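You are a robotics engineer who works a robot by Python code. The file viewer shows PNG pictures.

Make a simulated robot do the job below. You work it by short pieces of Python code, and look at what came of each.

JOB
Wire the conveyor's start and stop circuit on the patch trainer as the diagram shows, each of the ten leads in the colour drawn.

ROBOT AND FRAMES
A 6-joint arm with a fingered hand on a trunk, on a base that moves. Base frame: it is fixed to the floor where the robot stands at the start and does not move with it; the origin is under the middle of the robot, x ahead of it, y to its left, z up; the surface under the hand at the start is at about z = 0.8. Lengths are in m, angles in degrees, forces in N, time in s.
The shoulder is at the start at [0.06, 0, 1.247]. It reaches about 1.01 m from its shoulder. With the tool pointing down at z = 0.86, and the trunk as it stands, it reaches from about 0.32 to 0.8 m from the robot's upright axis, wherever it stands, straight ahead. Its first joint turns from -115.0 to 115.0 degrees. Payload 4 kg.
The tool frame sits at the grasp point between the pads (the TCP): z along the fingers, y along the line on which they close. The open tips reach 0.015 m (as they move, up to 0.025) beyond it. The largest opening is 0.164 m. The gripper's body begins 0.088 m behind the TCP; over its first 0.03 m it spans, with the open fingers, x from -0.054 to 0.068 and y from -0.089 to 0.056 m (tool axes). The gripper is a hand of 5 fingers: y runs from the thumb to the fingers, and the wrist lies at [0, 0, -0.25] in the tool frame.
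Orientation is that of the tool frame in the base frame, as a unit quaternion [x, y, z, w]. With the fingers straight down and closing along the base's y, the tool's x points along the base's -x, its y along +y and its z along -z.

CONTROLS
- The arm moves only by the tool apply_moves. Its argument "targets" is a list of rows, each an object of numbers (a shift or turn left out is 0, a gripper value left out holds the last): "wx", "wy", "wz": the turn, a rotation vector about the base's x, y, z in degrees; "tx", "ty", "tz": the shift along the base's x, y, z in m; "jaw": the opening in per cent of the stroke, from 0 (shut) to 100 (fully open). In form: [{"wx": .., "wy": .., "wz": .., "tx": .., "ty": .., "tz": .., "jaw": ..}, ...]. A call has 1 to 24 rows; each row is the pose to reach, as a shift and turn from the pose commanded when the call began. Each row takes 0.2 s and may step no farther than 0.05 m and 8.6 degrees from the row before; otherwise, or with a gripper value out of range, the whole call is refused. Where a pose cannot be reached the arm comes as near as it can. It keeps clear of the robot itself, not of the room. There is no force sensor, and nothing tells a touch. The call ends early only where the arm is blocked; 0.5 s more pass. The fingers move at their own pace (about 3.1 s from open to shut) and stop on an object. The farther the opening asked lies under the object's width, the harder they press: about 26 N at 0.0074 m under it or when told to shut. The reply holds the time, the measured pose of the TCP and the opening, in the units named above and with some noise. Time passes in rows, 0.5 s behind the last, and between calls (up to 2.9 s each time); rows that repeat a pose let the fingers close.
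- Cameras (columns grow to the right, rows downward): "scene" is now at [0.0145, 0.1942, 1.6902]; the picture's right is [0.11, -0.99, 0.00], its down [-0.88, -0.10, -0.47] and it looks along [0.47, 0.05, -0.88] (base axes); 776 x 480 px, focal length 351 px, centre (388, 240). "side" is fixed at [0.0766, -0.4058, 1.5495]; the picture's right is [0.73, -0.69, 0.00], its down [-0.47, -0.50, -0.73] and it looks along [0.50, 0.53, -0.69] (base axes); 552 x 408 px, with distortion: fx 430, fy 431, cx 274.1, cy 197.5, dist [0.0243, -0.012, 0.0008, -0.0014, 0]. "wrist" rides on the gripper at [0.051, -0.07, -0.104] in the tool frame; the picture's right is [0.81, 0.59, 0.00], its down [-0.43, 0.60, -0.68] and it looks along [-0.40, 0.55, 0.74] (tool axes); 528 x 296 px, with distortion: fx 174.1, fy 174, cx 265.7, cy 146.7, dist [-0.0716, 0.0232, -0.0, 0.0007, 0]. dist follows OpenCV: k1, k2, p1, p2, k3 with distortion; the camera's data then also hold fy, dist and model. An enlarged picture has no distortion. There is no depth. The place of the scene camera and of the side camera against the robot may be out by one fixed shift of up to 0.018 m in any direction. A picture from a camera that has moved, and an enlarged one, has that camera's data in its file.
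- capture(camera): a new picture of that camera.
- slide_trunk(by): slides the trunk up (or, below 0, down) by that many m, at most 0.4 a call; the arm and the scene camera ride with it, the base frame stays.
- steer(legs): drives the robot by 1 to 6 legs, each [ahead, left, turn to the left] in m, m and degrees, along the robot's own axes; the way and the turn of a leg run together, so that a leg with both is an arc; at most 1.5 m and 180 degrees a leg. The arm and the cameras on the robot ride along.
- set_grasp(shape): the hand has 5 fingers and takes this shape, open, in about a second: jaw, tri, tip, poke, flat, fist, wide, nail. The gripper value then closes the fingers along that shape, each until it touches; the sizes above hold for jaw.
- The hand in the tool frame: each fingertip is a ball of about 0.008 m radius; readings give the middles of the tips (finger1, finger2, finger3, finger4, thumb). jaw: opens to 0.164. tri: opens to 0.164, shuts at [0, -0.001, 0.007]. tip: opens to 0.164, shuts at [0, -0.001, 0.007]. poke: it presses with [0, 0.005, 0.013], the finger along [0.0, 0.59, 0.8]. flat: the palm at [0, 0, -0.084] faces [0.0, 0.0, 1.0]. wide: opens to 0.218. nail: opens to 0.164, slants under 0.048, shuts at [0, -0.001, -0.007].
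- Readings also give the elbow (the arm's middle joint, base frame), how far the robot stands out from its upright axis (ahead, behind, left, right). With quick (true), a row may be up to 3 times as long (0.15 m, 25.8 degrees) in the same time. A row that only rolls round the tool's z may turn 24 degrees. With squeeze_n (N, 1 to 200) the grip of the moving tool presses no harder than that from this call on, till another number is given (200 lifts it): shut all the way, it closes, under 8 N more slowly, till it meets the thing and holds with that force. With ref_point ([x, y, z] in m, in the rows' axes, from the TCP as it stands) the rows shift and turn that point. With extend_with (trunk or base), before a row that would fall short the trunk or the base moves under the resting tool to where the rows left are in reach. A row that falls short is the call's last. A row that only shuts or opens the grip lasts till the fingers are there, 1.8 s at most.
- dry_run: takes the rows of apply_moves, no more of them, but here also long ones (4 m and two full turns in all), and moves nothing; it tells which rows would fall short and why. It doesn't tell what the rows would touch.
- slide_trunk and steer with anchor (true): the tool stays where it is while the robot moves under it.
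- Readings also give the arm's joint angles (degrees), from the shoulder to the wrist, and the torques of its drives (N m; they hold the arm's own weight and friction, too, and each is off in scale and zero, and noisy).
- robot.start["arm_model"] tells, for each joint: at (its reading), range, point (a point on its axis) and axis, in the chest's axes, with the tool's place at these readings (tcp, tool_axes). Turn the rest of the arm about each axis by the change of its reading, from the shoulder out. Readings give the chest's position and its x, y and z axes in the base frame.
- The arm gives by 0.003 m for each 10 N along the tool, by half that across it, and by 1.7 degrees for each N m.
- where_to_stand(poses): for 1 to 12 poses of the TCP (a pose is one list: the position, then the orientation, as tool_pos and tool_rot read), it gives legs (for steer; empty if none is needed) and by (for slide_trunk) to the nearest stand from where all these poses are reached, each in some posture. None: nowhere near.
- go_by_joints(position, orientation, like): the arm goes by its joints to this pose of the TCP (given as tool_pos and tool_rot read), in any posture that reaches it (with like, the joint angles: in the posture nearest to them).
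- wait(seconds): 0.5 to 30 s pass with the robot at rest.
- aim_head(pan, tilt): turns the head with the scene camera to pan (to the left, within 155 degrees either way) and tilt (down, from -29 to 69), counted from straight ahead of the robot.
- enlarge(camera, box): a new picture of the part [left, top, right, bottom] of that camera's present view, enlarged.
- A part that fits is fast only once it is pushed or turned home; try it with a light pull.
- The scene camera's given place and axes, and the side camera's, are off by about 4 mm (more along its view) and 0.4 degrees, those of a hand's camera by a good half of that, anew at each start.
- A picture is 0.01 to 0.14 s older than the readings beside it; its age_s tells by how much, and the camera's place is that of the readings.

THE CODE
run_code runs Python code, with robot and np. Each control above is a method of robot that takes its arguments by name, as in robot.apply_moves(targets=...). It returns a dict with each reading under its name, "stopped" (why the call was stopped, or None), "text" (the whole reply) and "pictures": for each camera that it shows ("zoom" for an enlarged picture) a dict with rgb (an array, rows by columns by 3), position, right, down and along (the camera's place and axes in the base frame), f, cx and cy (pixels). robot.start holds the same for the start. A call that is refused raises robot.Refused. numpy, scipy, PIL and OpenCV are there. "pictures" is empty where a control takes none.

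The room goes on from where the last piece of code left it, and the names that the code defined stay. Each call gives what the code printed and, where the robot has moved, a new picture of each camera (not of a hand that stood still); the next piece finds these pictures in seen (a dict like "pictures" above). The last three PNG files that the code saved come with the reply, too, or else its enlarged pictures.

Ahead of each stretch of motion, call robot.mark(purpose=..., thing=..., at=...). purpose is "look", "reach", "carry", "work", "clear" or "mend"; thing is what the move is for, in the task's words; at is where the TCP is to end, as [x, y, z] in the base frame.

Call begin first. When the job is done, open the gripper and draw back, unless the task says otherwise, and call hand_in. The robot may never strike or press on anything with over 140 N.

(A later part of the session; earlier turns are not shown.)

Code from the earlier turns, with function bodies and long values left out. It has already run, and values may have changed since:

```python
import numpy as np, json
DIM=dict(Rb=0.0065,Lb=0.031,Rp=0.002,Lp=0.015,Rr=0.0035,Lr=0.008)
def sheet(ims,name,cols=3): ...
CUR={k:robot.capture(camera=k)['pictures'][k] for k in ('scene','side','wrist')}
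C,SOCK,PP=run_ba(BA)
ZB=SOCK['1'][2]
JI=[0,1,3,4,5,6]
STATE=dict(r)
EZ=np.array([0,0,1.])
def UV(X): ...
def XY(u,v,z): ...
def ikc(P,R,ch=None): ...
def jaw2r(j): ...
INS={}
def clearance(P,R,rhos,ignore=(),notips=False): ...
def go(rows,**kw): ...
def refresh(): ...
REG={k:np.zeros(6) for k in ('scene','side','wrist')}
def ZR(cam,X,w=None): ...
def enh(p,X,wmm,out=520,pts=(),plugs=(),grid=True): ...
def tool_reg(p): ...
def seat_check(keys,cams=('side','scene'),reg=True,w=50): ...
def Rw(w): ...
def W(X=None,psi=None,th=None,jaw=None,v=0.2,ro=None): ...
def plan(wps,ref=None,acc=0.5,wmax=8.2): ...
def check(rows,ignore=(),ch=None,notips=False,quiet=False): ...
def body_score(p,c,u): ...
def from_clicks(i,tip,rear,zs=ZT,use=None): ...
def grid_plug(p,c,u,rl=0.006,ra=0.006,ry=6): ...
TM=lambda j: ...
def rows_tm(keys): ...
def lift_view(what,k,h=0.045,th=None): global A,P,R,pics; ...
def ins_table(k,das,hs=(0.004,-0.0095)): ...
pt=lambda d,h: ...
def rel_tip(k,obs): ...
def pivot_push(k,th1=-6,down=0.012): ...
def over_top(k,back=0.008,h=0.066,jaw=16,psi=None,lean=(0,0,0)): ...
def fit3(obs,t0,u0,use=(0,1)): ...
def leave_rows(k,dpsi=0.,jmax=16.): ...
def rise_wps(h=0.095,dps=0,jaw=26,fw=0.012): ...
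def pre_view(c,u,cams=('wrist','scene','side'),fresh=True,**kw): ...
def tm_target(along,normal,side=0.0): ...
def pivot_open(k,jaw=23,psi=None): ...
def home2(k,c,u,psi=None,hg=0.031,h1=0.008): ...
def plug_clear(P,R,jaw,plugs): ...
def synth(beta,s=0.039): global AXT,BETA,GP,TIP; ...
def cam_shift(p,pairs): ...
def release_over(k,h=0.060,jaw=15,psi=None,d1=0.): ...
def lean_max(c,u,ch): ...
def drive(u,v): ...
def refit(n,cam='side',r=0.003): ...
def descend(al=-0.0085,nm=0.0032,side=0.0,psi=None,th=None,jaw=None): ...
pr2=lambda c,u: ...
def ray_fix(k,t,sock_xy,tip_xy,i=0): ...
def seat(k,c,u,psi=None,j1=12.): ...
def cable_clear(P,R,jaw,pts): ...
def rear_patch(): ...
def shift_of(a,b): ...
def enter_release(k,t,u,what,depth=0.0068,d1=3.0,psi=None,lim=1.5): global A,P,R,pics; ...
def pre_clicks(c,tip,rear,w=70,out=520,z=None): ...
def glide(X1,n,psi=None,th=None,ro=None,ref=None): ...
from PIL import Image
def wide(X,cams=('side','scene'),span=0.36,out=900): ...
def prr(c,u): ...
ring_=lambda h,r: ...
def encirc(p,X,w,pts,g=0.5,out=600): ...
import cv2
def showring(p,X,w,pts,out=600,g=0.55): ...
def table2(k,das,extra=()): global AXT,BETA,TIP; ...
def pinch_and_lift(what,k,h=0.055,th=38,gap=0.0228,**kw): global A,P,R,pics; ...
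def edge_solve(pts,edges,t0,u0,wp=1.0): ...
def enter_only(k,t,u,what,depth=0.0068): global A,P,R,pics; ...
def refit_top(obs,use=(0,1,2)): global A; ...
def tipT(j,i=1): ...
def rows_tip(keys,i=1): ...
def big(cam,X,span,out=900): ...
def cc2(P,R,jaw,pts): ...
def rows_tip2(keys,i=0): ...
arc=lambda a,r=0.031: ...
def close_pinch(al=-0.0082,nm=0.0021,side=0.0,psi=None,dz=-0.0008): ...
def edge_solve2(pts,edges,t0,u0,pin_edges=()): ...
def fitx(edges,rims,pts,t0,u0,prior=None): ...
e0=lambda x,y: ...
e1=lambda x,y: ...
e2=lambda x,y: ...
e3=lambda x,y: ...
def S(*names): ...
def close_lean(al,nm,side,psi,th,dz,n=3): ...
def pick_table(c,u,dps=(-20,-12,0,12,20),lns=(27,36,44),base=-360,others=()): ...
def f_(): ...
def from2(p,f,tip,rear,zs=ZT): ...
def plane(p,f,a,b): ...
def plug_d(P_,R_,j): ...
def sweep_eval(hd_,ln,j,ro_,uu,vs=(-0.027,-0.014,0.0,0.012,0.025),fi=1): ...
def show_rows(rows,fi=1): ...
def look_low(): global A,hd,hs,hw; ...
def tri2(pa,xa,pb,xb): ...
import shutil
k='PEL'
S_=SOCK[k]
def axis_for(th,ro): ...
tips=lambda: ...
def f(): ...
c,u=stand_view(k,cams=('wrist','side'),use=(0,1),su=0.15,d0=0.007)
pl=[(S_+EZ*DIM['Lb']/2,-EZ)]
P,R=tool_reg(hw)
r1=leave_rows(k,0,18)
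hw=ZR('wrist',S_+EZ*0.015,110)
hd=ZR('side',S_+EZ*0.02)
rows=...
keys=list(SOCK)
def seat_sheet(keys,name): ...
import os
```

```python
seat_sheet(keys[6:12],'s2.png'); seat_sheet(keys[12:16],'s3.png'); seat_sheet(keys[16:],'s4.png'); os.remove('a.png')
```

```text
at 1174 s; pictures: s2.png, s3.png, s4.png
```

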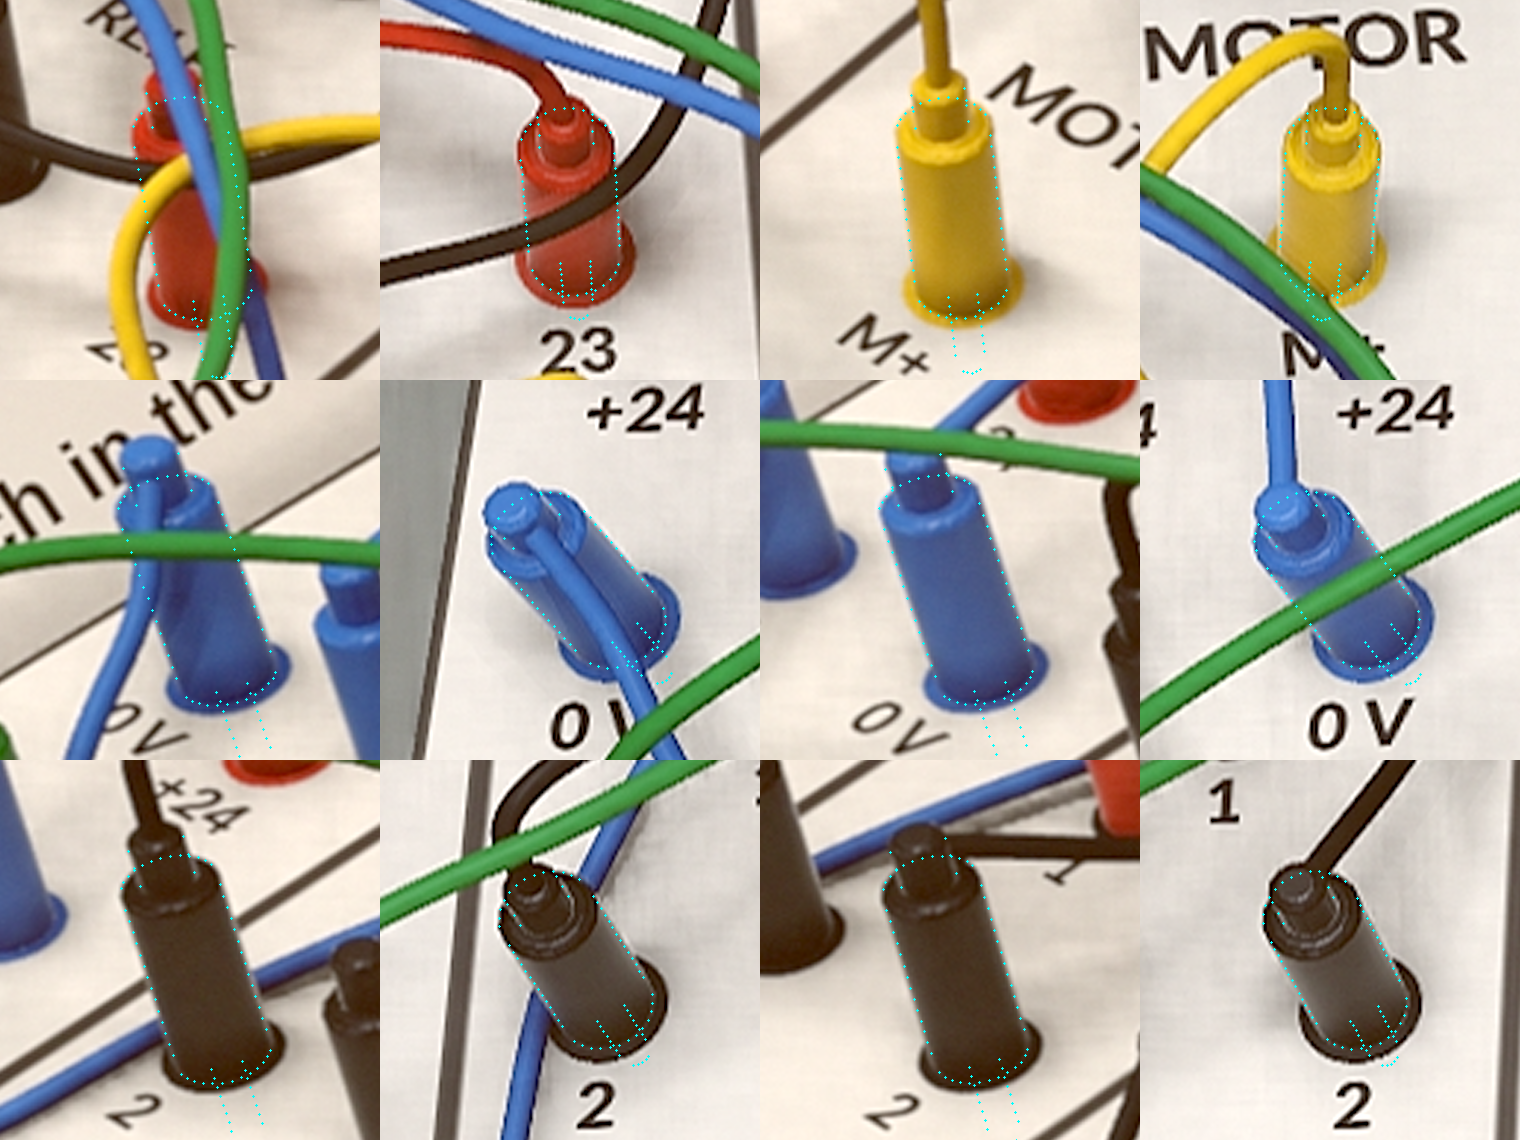

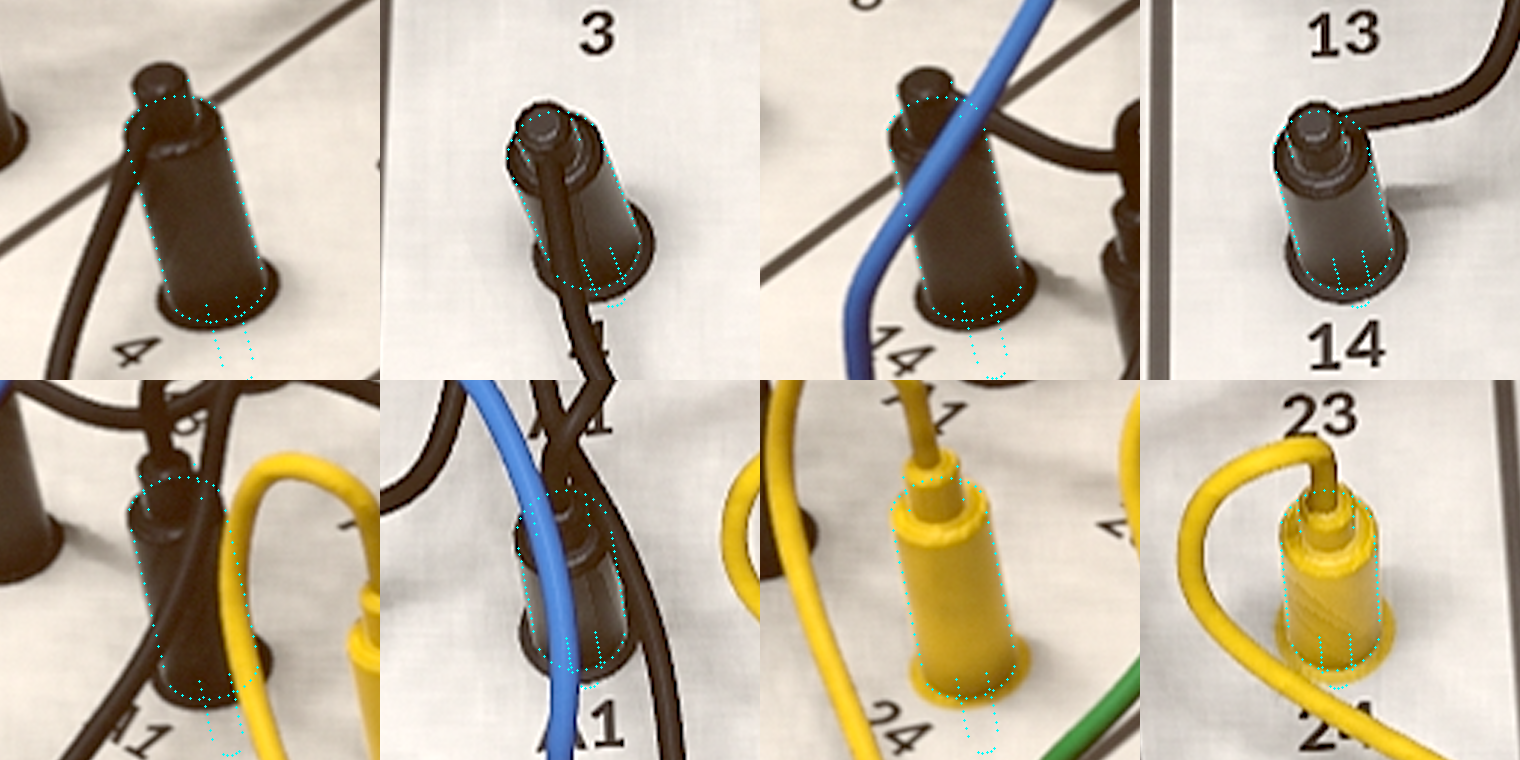

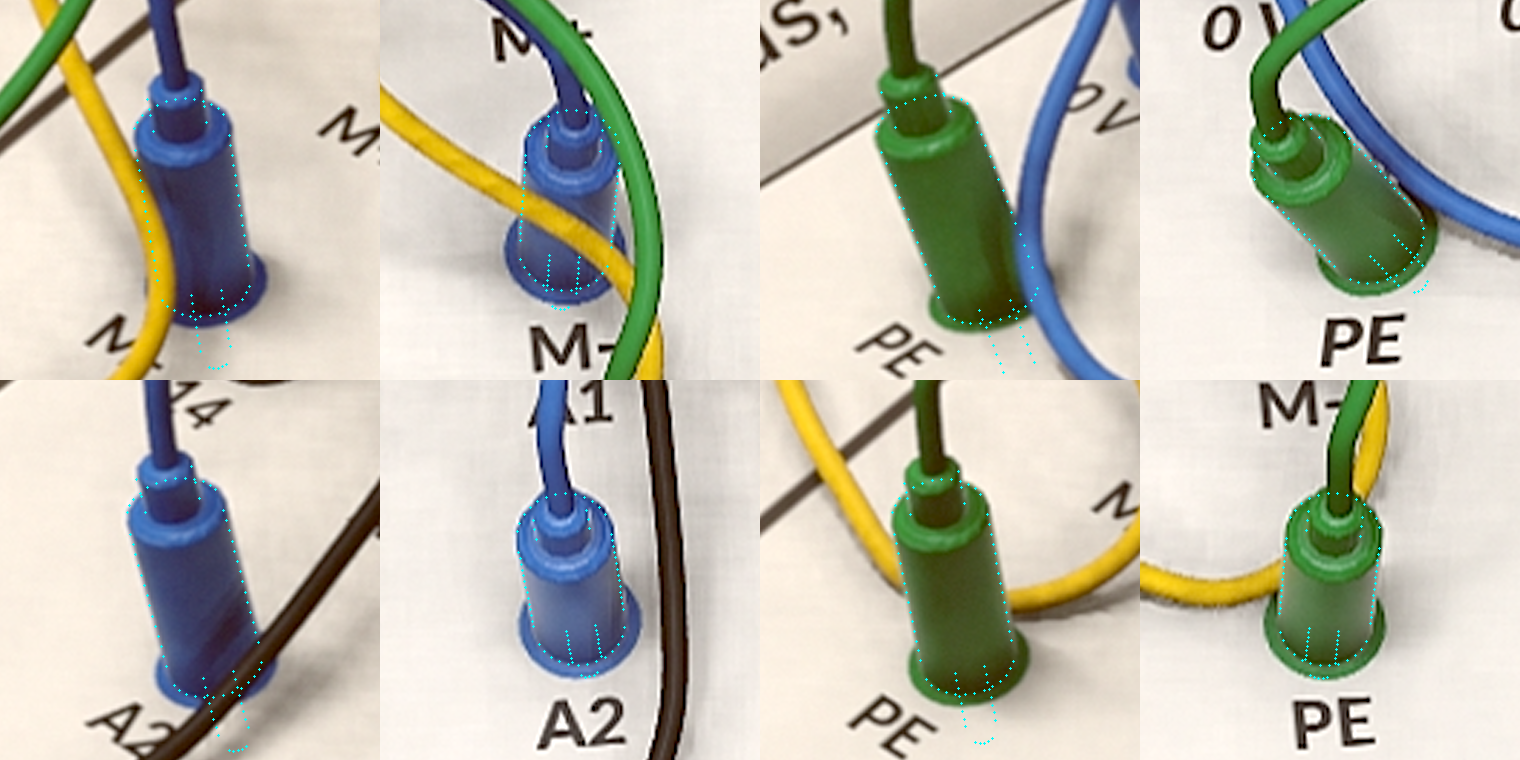

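```python
ims=[]
for kk in ('0L','0R','2R','4','14'):
    for cam in ('side','scene'):
        p=ZR(cam,SOCK[kk]+EZ*0.034); ims.append(enh(p,SOCK[kk]+EZ*0.034,36,out=380)[0])
sheet(ims[0::2]+ims[1::2],'b.png',5)
z=robot.enlarge(camera='scene',box=[55,85,255,315])['pictures']['zoom']['rgb']
im=Image.fromarray(z); print(im.size); im=im.rotate(-90,expand=True); im.resize((int(im.size[0]*1300/max(im.size)),int(im.size[1]*1300/max(im.size))),Image.LANCZOS).save('d.png')
import glob; fs=sorted(glob.glob('*.png'),key=os.path.getmtime); print(len(fs),fs[:40])
```

```text
(776, 480)
9 ['c.png', 's.png', 'w.png', 's1.png', 's2.png', 's3.png', 's4.png', 'b.png', 'd.png']
at 1174 s; pictures: b.png, d.png
```

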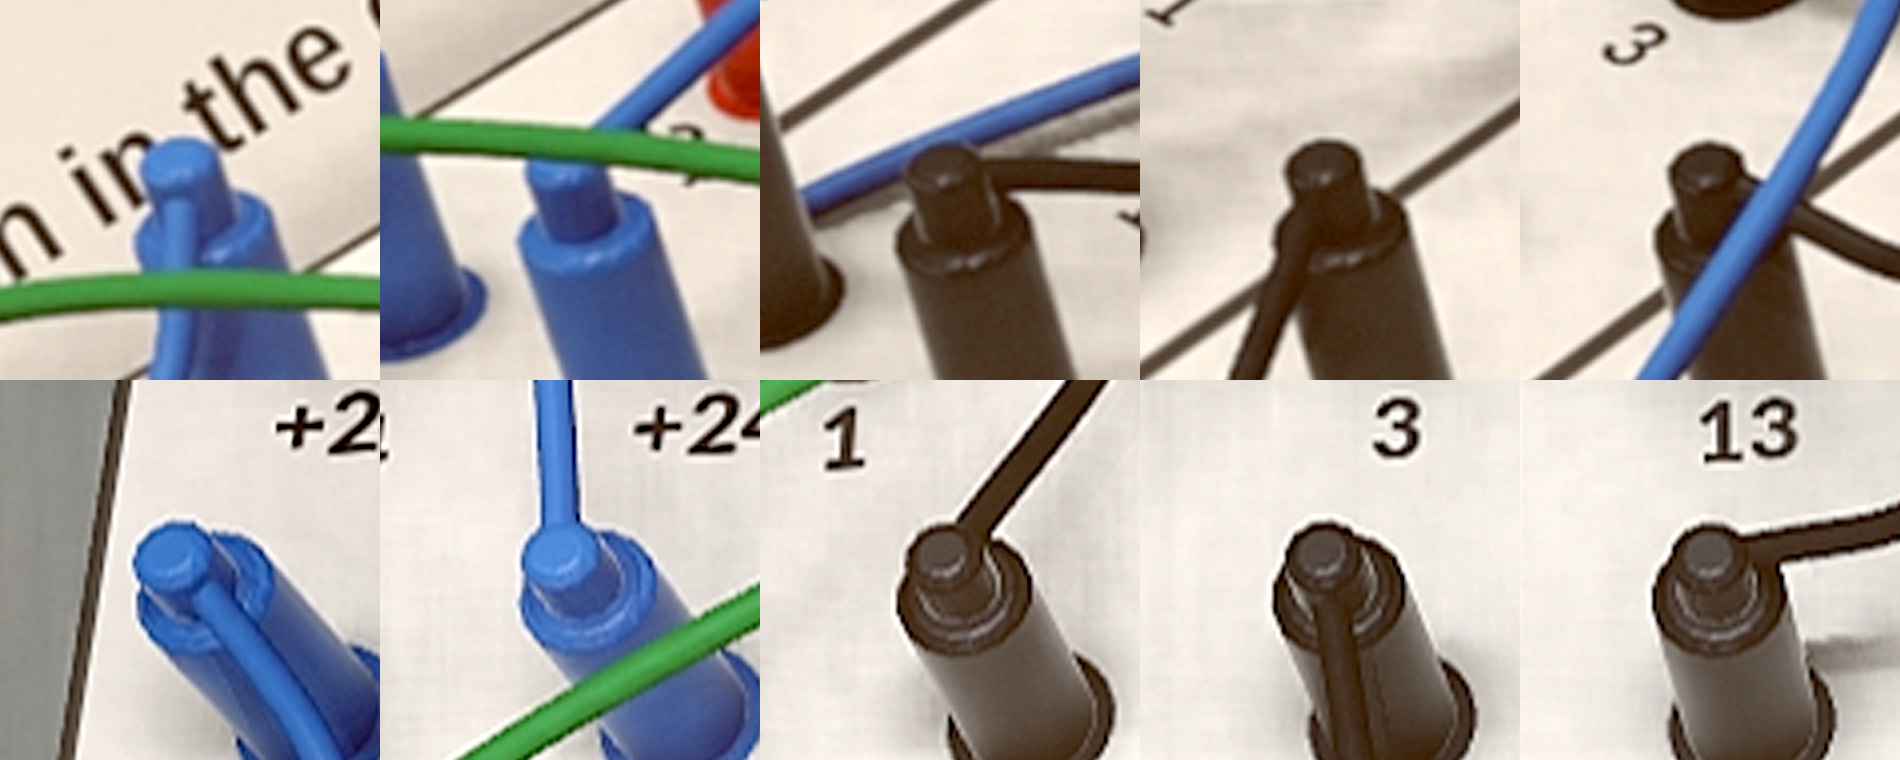

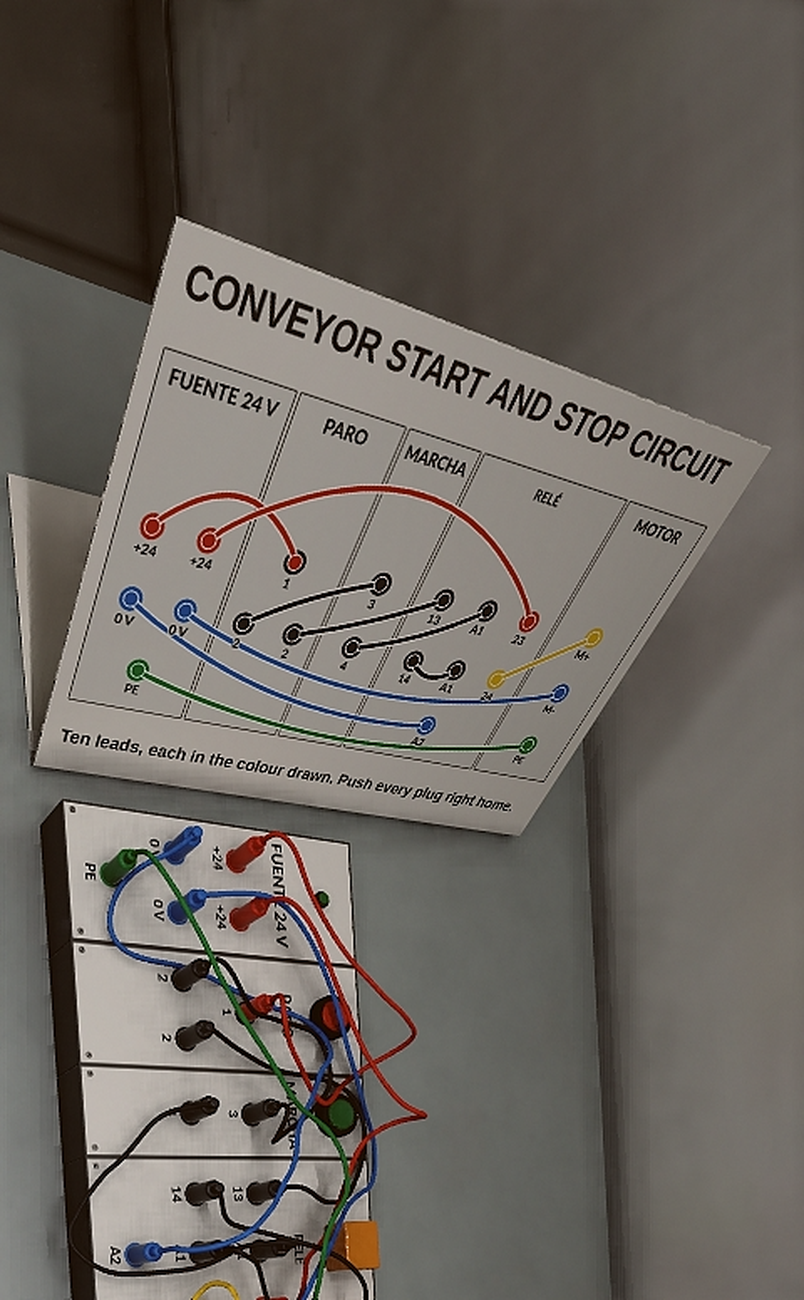

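```python
refresh()
ims=[]
for cam in ('scene','side'):
    a=robot.start['pictures'][cam]['rgb']; b=CUR[cam]['rgb']
    ims.append(np.hstack([cv2.resize(np.asarray(x),(900,int(900*x.shape[0]/x.shape[1]))) for x in (a,b)]))
Image.fromarray((255*(np.vstack(ims)/255.)**0.75).astype(np.uint8)).save('b.png')
print(np.round(robot.start['pictures']['scene']['position'],4),np.round(CUR['scene']['position'],4))
```

```text
[0.0145 0.1942 1.6902] [0.0444 0.17   1.6032]
at 1174 s; pictures: b.png
```

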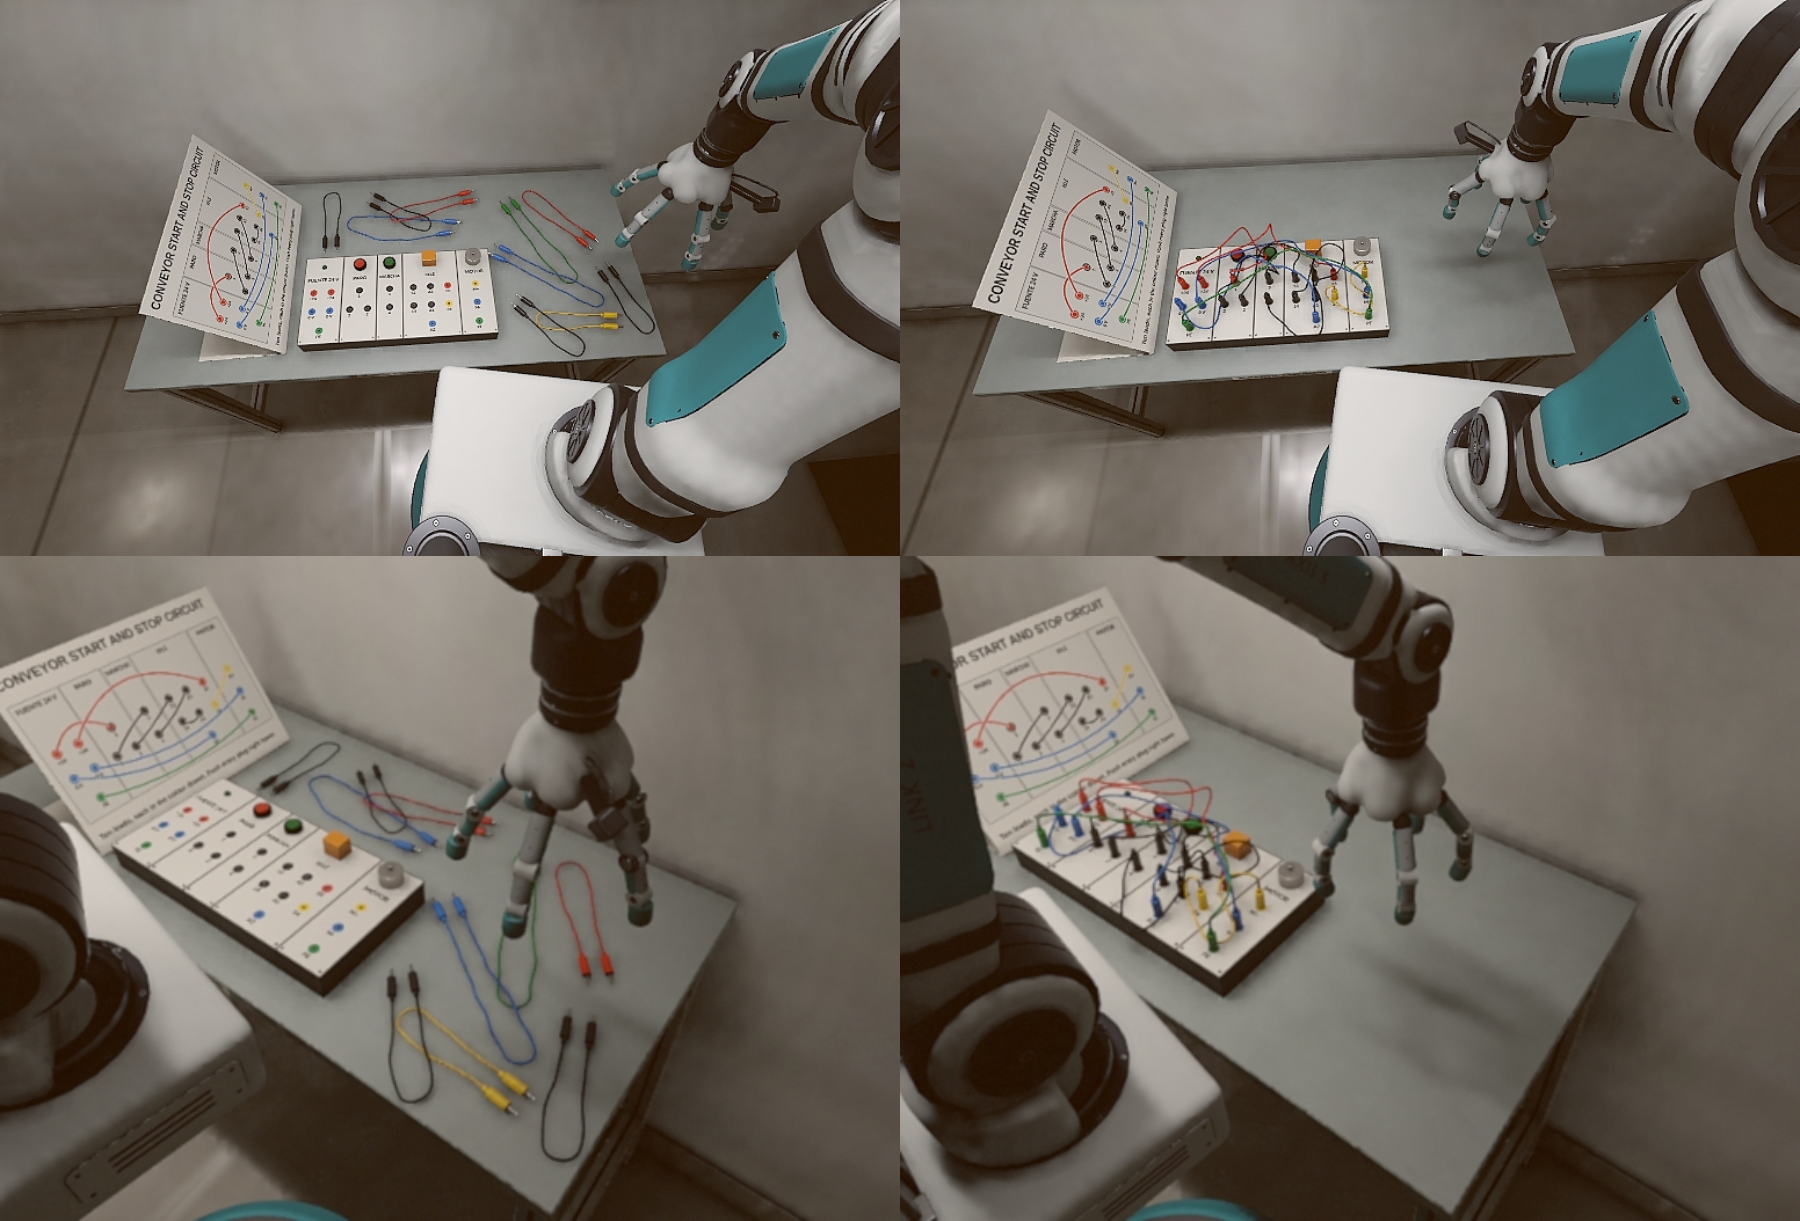

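Request:
hand_in()

```text
Handed in.
```

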